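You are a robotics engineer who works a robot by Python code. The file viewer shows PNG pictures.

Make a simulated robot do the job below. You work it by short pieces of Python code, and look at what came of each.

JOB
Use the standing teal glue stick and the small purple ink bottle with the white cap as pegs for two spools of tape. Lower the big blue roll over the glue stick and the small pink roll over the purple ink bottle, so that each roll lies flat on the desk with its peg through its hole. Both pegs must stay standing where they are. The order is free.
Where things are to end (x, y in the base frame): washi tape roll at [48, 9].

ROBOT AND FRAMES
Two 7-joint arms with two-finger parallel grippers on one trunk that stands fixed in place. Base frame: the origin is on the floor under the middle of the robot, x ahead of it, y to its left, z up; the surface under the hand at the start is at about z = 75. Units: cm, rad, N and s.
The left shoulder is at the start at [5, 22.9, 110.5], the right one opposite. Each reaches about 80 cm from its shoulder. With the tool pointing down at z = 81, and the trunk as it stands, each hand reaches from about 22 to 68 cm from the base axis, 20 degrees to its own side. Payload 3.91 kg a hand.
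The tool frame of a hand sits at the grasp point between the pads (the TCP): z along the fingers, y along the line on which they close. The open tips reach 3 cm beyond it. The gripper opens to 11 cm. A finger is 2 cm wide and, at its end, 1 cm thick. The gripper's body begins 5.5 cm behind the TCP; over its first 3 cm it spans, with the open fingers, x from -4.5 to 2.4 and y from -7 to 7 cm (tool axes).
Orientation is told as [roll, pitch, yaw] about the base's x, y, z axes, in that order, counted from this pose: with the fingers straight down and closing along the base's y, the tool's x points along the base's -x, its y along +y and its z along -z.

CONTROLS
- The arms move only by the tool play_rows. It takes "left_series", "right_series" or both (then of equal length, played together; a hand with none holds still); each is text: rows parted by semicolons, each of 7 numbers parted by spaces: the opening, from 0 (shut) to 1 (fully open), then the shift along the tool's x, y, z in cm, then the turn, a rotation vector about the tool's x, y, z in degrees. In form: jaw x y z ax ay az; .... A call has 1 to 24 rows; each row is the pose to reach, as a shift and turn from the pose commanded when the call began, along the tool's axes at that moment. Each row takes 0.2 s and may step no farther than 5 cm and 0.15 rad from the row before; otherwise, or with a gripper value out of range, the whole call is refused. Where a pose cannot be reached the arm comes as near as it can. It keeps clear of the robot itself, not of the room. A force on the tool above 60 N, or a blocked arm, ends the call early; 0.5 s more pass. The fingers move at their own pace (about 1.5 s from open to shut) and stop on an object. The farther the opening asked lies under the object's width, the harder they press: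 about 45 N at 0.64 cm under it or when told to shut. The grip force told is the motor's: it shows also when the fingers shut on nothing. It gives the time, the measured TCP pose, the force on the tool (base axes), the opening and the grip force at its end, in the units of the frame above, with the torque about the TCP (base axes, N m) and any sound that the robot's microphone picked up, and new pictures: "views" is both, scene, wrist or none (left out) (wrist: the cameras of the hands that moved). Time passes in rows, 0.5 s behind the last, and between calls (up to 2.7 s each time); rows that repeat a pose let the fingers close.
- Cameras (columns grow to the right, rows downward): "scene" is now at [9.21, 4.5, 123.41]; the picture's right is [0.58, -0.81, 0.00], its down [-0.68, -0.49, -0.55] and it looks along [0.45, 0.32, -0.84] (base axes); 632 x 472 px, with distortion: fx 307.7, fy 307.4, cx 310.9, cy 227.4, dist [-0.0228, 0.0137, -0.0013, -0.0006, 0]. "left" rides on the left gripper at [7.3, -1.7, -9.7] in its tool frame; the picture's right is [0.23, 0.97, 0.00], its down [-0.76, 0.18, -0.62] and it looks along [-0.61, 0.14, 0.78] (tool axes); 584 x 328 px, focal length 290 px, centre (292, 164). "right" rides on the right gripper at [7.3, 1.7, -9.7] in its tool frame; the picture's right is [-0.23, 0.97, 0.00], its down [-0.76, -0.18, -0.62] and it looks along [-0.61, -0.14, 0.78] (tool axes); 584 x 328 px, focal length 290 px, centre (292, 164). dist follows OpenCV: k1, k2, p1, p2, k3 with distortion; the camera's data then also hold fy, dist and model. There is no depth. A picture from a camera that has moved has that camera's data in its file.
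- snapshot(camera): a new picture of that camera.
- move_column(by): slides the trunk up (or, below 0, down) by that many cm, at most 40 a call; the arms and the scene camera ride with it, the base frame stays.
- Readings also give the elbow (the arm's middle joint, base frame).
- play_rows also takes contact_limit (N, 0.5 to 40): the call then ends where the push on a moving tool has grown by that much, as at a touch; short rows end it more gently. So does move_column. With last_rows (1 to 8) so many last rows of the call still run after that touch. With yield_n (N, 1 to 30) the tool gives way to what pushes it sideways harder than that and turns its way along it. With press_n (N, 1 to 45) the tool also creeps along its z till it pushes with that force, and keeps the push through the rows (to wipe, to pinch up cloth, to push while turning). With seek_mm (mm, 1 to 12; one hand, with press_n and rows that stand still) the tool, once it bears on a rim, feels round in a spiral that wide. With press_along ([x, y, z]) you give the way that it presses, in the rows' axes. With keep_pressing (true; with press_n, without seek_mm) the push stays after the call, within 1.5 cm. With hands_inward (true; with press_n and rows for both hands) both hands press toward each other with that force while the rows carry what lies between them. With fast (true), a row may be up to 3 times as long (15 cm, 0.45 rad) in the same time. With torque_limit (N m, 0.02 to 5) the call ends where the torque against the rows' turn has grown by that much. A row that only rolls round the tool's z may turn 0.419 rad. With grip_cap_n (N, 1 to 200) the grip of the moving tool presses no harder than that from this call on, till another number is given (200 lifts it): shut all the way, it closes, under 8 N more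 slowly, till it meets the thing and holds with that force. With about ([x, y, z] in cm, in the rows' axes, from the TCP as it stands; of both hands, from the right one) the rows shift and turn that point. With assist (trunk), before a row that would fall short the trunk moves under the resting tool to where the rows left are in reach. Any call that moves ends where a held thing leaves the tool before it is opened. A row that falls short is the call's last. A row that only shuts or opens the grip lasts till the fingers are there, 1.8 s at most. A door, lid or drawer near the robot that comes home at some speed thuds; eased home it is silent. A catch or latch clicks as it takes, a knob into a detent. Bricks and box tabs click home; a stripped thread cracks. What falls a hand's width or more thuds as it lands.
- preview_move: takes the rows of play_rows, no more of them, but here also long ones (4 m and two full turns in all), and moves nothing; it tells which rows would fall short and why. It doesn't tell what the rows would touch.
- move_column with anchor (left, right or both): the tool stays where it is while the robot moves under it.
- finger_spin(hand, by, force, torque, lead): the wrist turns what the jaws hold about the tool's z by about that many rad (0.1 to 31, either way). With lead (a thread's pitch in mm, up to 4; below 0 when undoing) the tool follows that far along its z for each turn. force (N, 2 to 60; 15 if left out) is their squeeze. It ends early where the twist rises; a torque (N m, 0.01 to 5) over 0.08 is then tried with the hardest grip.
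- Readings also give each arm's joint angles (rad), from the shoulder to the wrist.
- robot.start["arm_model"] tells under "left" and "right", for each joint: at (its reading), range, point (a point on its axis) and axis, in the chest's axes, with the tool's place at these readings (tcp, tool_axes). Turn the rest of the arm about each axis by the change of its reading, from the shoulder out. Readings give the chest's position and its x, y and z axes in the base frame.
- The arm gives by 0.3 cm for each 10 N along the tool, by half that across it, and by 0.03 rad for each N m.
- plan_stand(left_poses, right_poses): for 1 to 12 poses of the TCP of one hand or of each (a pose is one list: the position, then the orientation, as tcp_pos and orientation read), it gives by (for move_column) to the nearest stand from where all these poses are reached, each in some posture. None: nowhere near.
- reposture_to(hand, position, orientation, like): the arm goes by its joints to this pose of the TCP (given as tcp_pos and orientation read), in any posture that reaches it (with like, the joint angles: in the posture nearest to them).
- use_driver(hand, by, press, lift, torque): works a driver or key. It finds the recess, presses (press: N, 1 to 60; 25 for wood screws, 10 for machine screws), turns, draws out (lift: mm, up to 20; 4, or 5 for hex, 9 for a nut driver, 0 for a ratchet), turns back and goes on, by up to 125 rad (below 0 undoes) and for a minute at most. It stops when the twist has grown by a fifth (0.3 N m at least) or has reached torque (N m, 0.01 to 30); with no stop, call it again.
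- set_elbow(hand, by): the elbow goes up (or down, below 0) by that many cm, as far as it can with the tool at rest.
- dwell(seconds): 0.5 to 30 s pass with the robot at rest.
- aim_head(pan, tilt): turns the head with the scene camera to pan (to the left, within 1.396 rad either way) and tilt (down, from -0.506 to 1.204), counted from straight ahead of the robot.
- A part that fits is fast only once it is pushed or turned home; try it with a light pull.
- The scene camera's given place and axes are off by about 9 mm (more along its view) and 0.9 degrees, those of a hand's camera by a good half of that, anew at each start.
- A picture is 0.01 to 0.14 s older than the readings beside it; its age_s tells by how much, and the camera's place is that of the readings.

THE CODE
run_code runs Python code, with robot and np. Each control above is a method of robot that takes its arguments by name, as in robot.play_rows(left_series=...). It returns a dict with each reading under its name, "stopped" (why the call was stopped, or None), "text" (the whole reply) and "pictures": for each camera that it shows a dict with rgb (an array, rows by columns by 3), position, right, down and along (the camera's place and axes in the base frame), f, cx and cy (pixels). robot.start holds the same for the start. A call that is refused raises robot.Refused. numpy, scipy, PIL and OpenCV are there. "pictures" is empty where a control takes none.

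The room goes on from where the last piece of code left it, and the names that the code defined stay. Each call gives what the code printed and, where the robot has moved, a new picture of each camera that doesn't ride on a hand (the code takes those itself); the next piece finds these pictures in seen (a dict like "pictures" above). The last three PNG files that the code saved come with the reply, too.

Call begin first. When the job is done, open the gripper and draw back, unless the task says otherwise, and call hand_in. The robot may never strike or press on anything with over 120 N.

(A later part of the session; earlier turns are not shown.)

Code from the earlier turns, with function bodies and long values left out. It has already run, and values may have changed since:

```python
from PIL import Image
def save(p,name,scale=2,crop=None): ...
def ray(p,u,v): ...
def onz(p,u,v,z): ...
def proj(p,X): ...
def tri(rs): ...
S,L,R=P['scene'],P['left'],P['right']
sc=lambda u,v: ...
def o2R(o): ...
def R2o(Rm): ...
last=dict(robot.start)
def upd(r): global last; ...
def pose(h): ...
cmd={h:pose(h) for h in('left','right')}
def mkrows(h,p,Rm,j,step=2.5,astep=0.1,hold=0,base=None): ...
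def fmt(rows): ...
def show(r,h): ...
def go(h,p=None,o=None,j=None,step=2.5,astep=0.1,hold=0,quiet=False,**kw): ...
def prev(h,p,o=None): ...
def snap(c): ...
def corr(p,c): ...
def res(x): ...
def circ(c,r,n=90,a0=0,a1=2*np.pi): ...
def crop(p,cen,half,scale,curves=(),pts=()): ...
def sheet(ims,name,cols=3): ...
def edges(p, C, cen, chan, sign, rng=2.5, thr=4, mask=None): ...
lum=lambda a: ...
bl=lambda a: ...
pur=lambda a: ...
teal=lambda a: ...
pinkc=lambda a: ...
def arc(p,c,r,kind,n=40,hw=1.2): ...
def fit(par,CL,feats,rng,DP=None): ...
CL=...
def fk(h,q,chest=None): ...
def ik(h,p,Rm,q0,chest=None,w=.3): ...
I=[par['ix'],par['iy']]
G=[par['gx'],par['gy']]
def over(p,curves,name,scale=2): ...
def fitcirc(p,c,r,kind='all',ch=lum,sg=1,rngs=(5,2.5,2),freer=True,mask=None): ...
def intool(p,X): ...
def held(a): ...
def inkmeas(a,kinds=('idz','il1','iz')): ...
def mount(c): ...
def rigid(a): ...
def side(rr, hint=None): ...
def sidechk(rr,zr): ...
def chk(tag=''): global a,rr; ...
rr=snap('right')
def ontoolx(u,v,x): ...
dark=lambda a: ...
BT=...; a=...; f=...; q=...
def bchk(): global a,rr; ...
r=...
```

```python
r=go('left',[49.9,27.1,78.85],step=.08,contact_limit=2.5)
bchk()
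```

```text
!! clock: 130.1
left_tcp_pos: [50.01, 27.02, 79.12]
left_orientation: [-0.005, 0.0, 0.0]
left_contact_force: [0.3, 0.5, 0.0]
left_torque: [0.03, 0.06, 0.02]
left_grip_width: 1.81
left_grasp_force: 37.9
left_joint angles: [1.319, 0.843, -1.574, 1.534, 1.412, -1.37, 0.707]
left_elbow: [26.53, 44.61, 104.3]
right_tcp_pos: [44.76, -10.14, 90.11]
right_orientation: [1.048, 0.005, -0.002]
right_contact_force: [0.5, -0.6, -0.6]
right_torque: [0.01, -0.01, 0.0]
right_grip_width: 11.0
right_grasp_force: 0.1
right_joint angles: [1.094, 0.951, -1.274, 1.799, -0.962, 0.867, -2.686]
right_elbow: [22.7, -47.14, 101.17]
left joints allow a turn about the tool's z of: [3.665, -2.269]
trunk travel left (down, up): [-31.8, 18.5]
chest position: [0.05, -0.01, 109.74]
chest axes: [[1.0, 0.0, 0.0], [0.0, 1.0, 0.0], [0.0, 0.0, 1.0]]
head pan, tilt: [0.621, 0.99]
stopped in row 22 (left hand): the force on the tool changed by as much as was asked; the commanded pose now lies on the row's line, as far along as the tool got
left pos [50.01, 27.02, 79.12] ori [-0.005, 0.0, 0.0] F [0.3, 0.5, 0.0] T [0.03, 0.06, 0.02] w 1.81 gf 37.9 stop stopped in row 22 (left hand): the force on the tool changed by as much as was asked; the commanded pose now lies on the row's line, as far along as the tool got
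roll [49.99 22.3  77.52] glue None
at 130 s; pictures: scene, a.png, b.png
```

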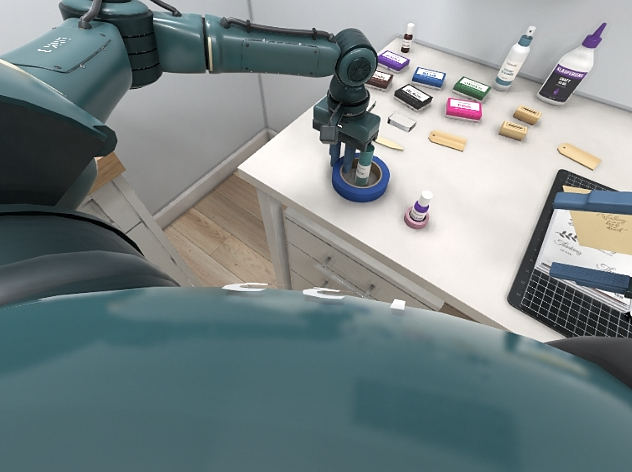

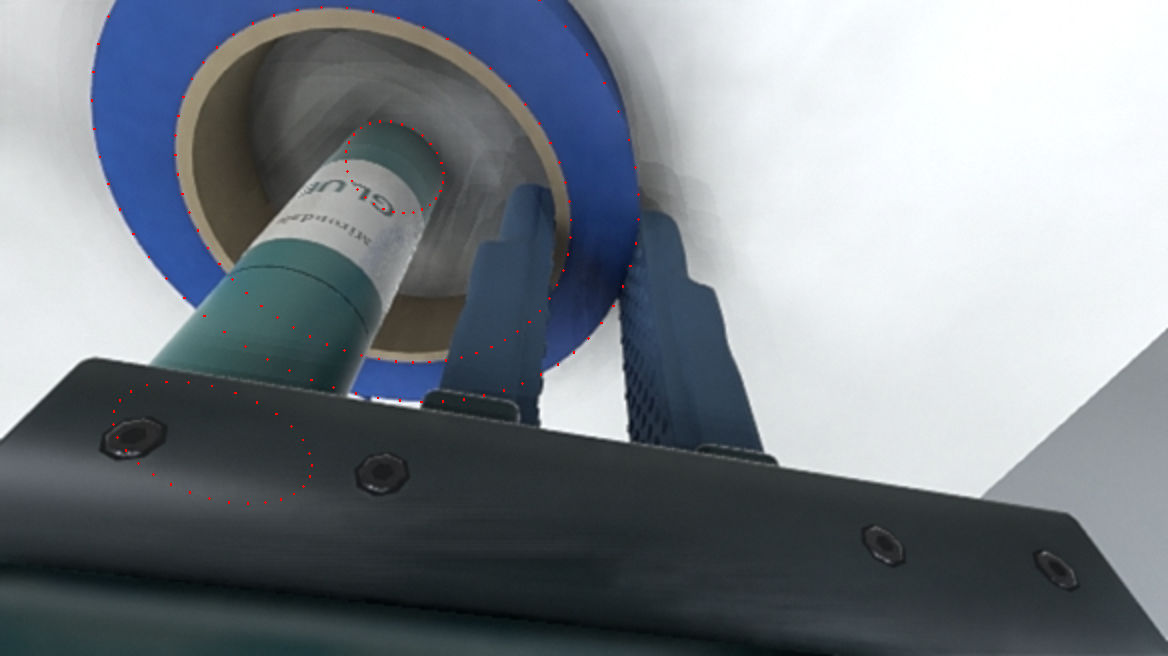

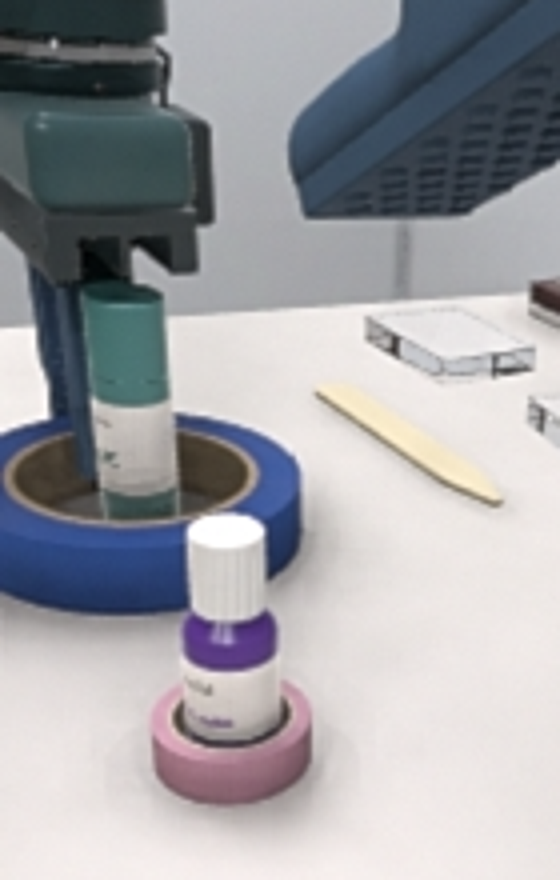

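```python
go('left',j=0.235,hold=4)
a=snap('left'); save(a,'c.png')
if last['left_grasp_force']<3 and last['left_grip_width']>2.3:
    p=cmd['left'][0]
    r=go('left',[p[0],p[1]+.05,81.5],step=.25,contact_limit=3)
    if not r['stopped']:
        go('left',[p[0],p[1]+1.0,85],step=.7)
        go('left',[p[0],p[1]+1.5,95],step=1.5,hold=1)
        a=snap('left'); save(a,'a.png')
```

```text
left pos [50.01, 27.02, 79.12] ori [-0.005, 0.0, 0.0] F [0.6, -0.2, 0.3] T [0.01, 0.0, -0.03] w 2.62 gf 0.1 stop None
left pos [50.0, 27.18, 81.43] ori [-0.005, -0.002, 0.0] F [1.1, 0.5, -0.8] T [-0.03, 0.0, 0.0] w 2.62 gf 0.0 stop None
left pos [49.95, 28.09, 84.92] ori [-0.007, -0.002, -0.002] F [0.5, 0.1, -1.0] T [-0.03, -0.01, -0.01] w 2.62 gf 0.1 stop None
left pos [49.91, 28.63, 94.84] ori [-0.007, -0.001, -0.001] F [0.5, 0.0, 0.3] T [0.01, 0.03, 0.02] w 2.62 gf 0.2 stop None
at 137 s; pictures: scene, c.png, a.png
```

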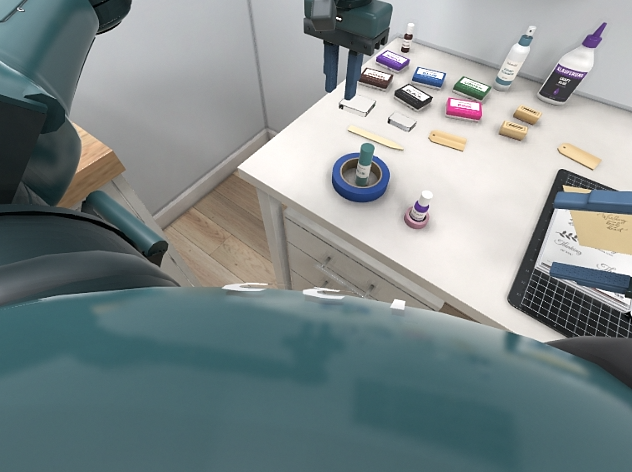

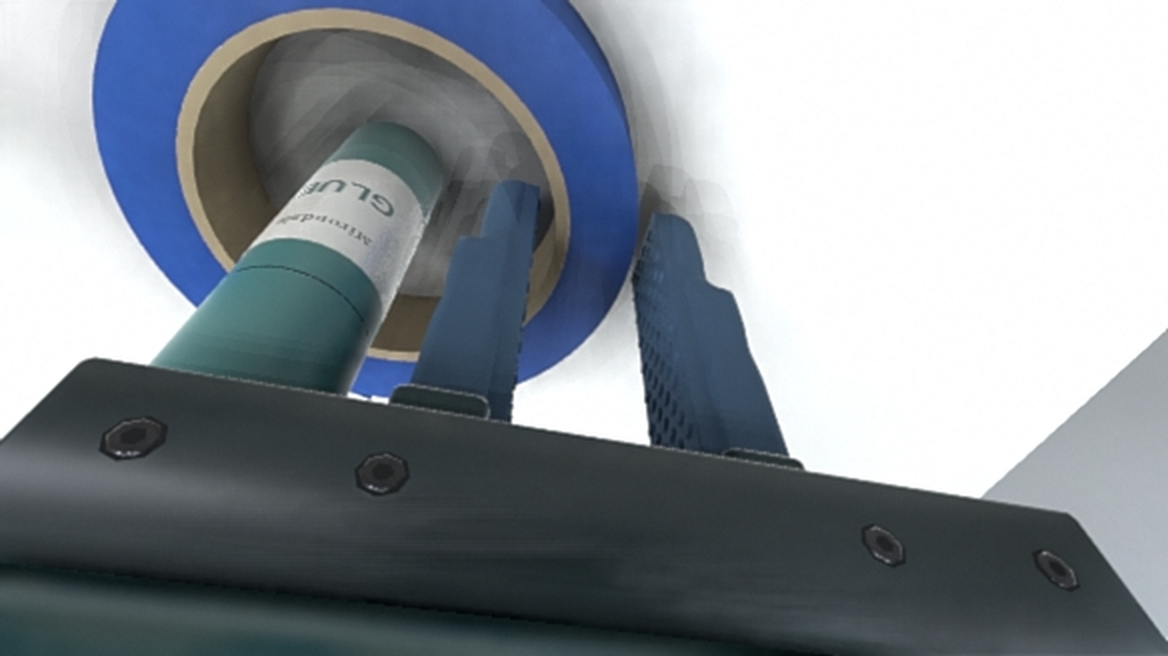

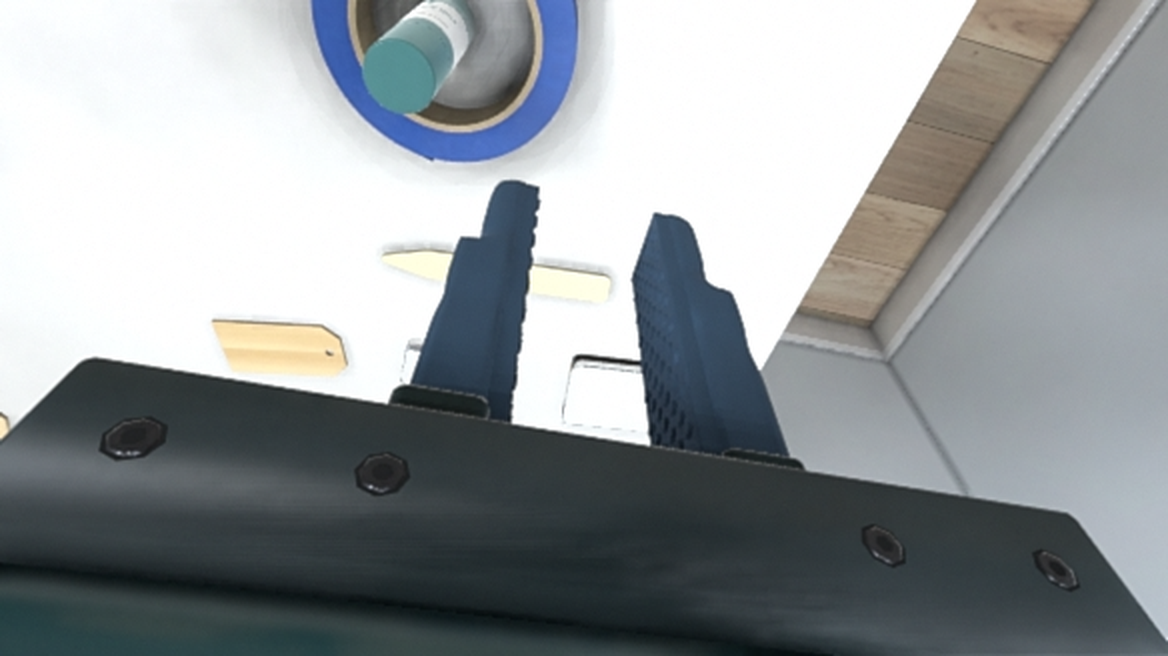

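```python
go('right',[44,-20,100],[1.05,0,0])
go('right',[42,-22,103],[0,0,0])
go('left',[44,17,97],[0,0,0],j=1.0,hold=3,grip_cap_n=200)
a=snap('left'); q=corr(rigid(a),CL)
print('blue',fitcirc(q,[50,22.3,77.43],4.13,'all',bl,1))
print('glue',fitcirc(q,[*G,83.95],1.19,'near',lum,-1,freer=False))
print('pink',fitcirc(q,[47.92,8.9,75.03],2.1,'near',lum,1,freer=False))
print('ink',fitcirc(q,[*I,78.59],1.19,'near',lum,1,(2,2),freer=False))
over(q,[circ([*G,83.95],1.2,20),circ([50,22.3,77.43],5.6,60),circ([*I,82.1],.9,20),circ([47.92,8.9,76.53],2.1,30)],'a.png')
go('left',[43,38,102],[0,0,0])
upd(robot.dwell(seconds=2))
s_=snap('scene')
sheet([Image.fromarray(x['rgb']).crop((230,10,632,330)).resize((804,640),Image.LANCZOS) for x in (S,s_)],'b.png',2)
```

```text
right pos [43.82, -20.06, 100.34] ori [1.048, 0.005, -0.002] F [0.5, -0.6, -0.4] T [0.0, 0.03, 0.02] w 11.0 gf 0.2 stop None
right pos [41.61, -22.01, 103.23] ori [-0.006, 0.0, 0.002] F [0.0, -0.5, 0.0] T [-0.01, -0.04, 0.0] w 11.0 gf 0.0 stop None
left pos [43.84, 17.02, 96.77] ori [0.004, -0.002, -0.006] F [0.0, -1.5, -0.5] T [-0.01, 0.0, 0.0] w 10.98 gf 0.0 stop None
blue (array([49.997, 22.223, 77.43 ]), np.float64(4.133), 71, 0.011)
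glue (array([49.934, 21.875, 83.95 ]), np.float64(1.19), 36, 0.034)
pink (array([47.867,  8.805, 75.03 ]), np.float64(2.1), 40, 0.011)
ink (array([47.942,  8.85 , 78.59 ]), np.float64(1.19), 40, 0.013)
left pos [42.8, 38.04, 101.99] ori [0.002, -0.004, -0.004] F [0.7, 0.3, 0.1] T [-0.01, -0.01, 0.01] w 10.98 gf 0.1 stop None
at 148 s; pictures: scene, a.png, b.png
```

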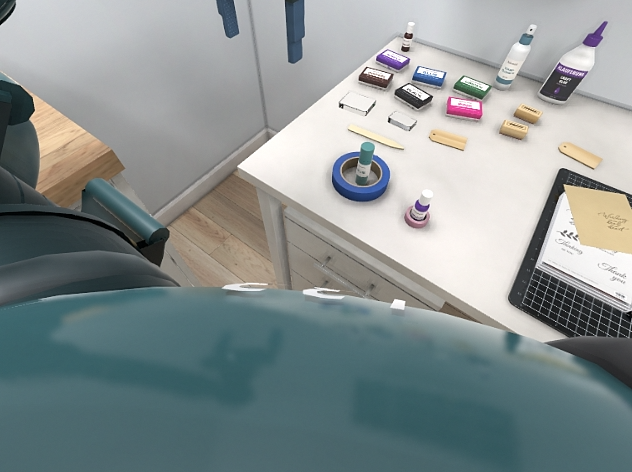

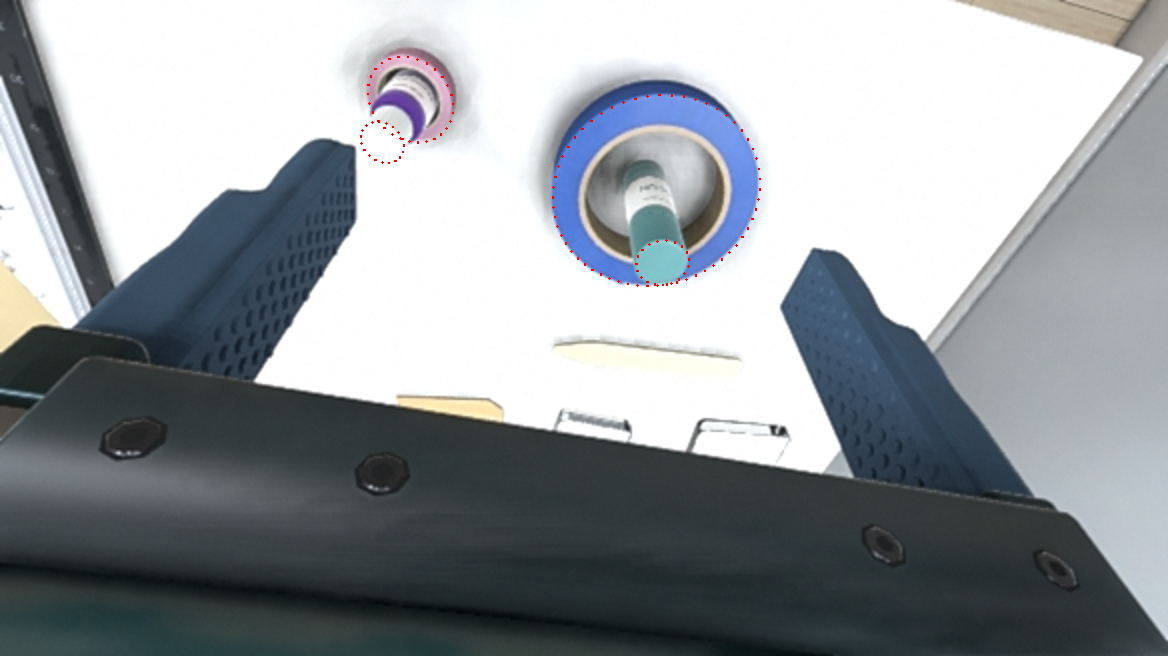

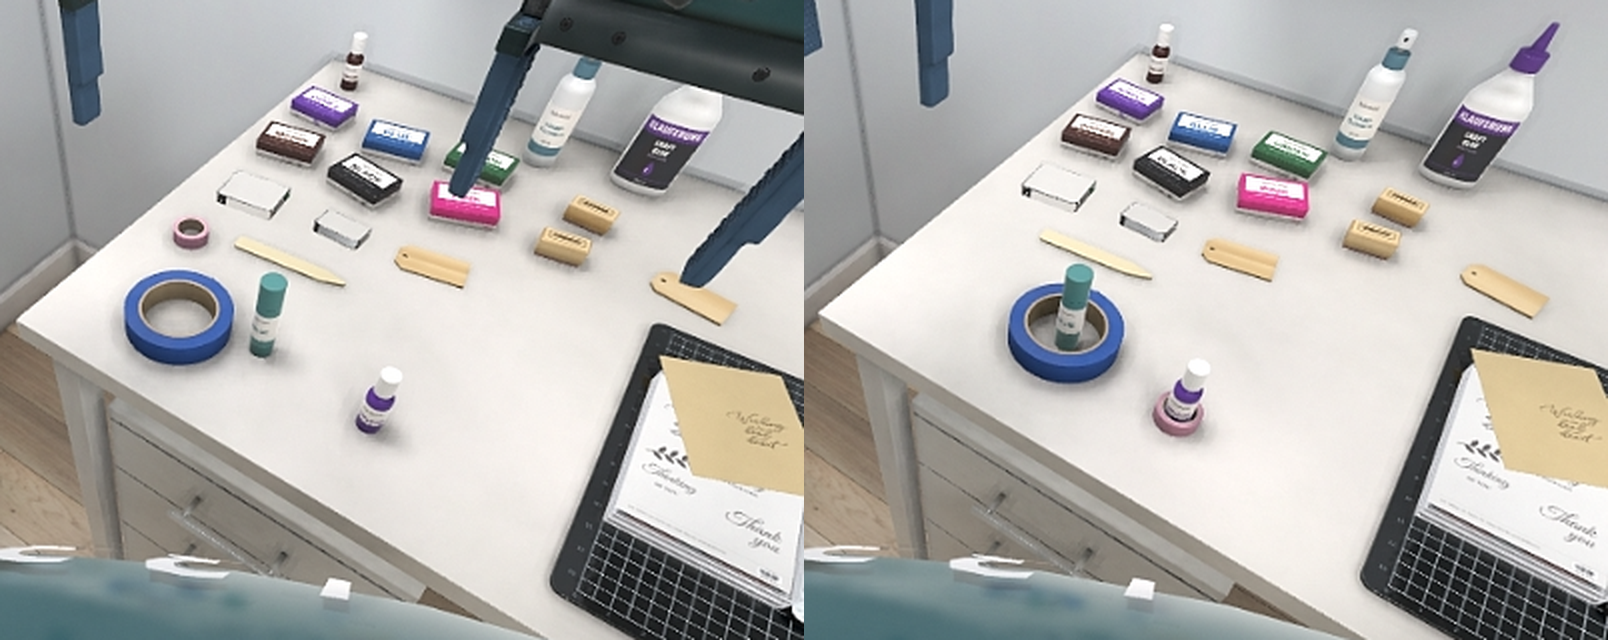

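Request:
hand_in()

```text
Handed in.
```

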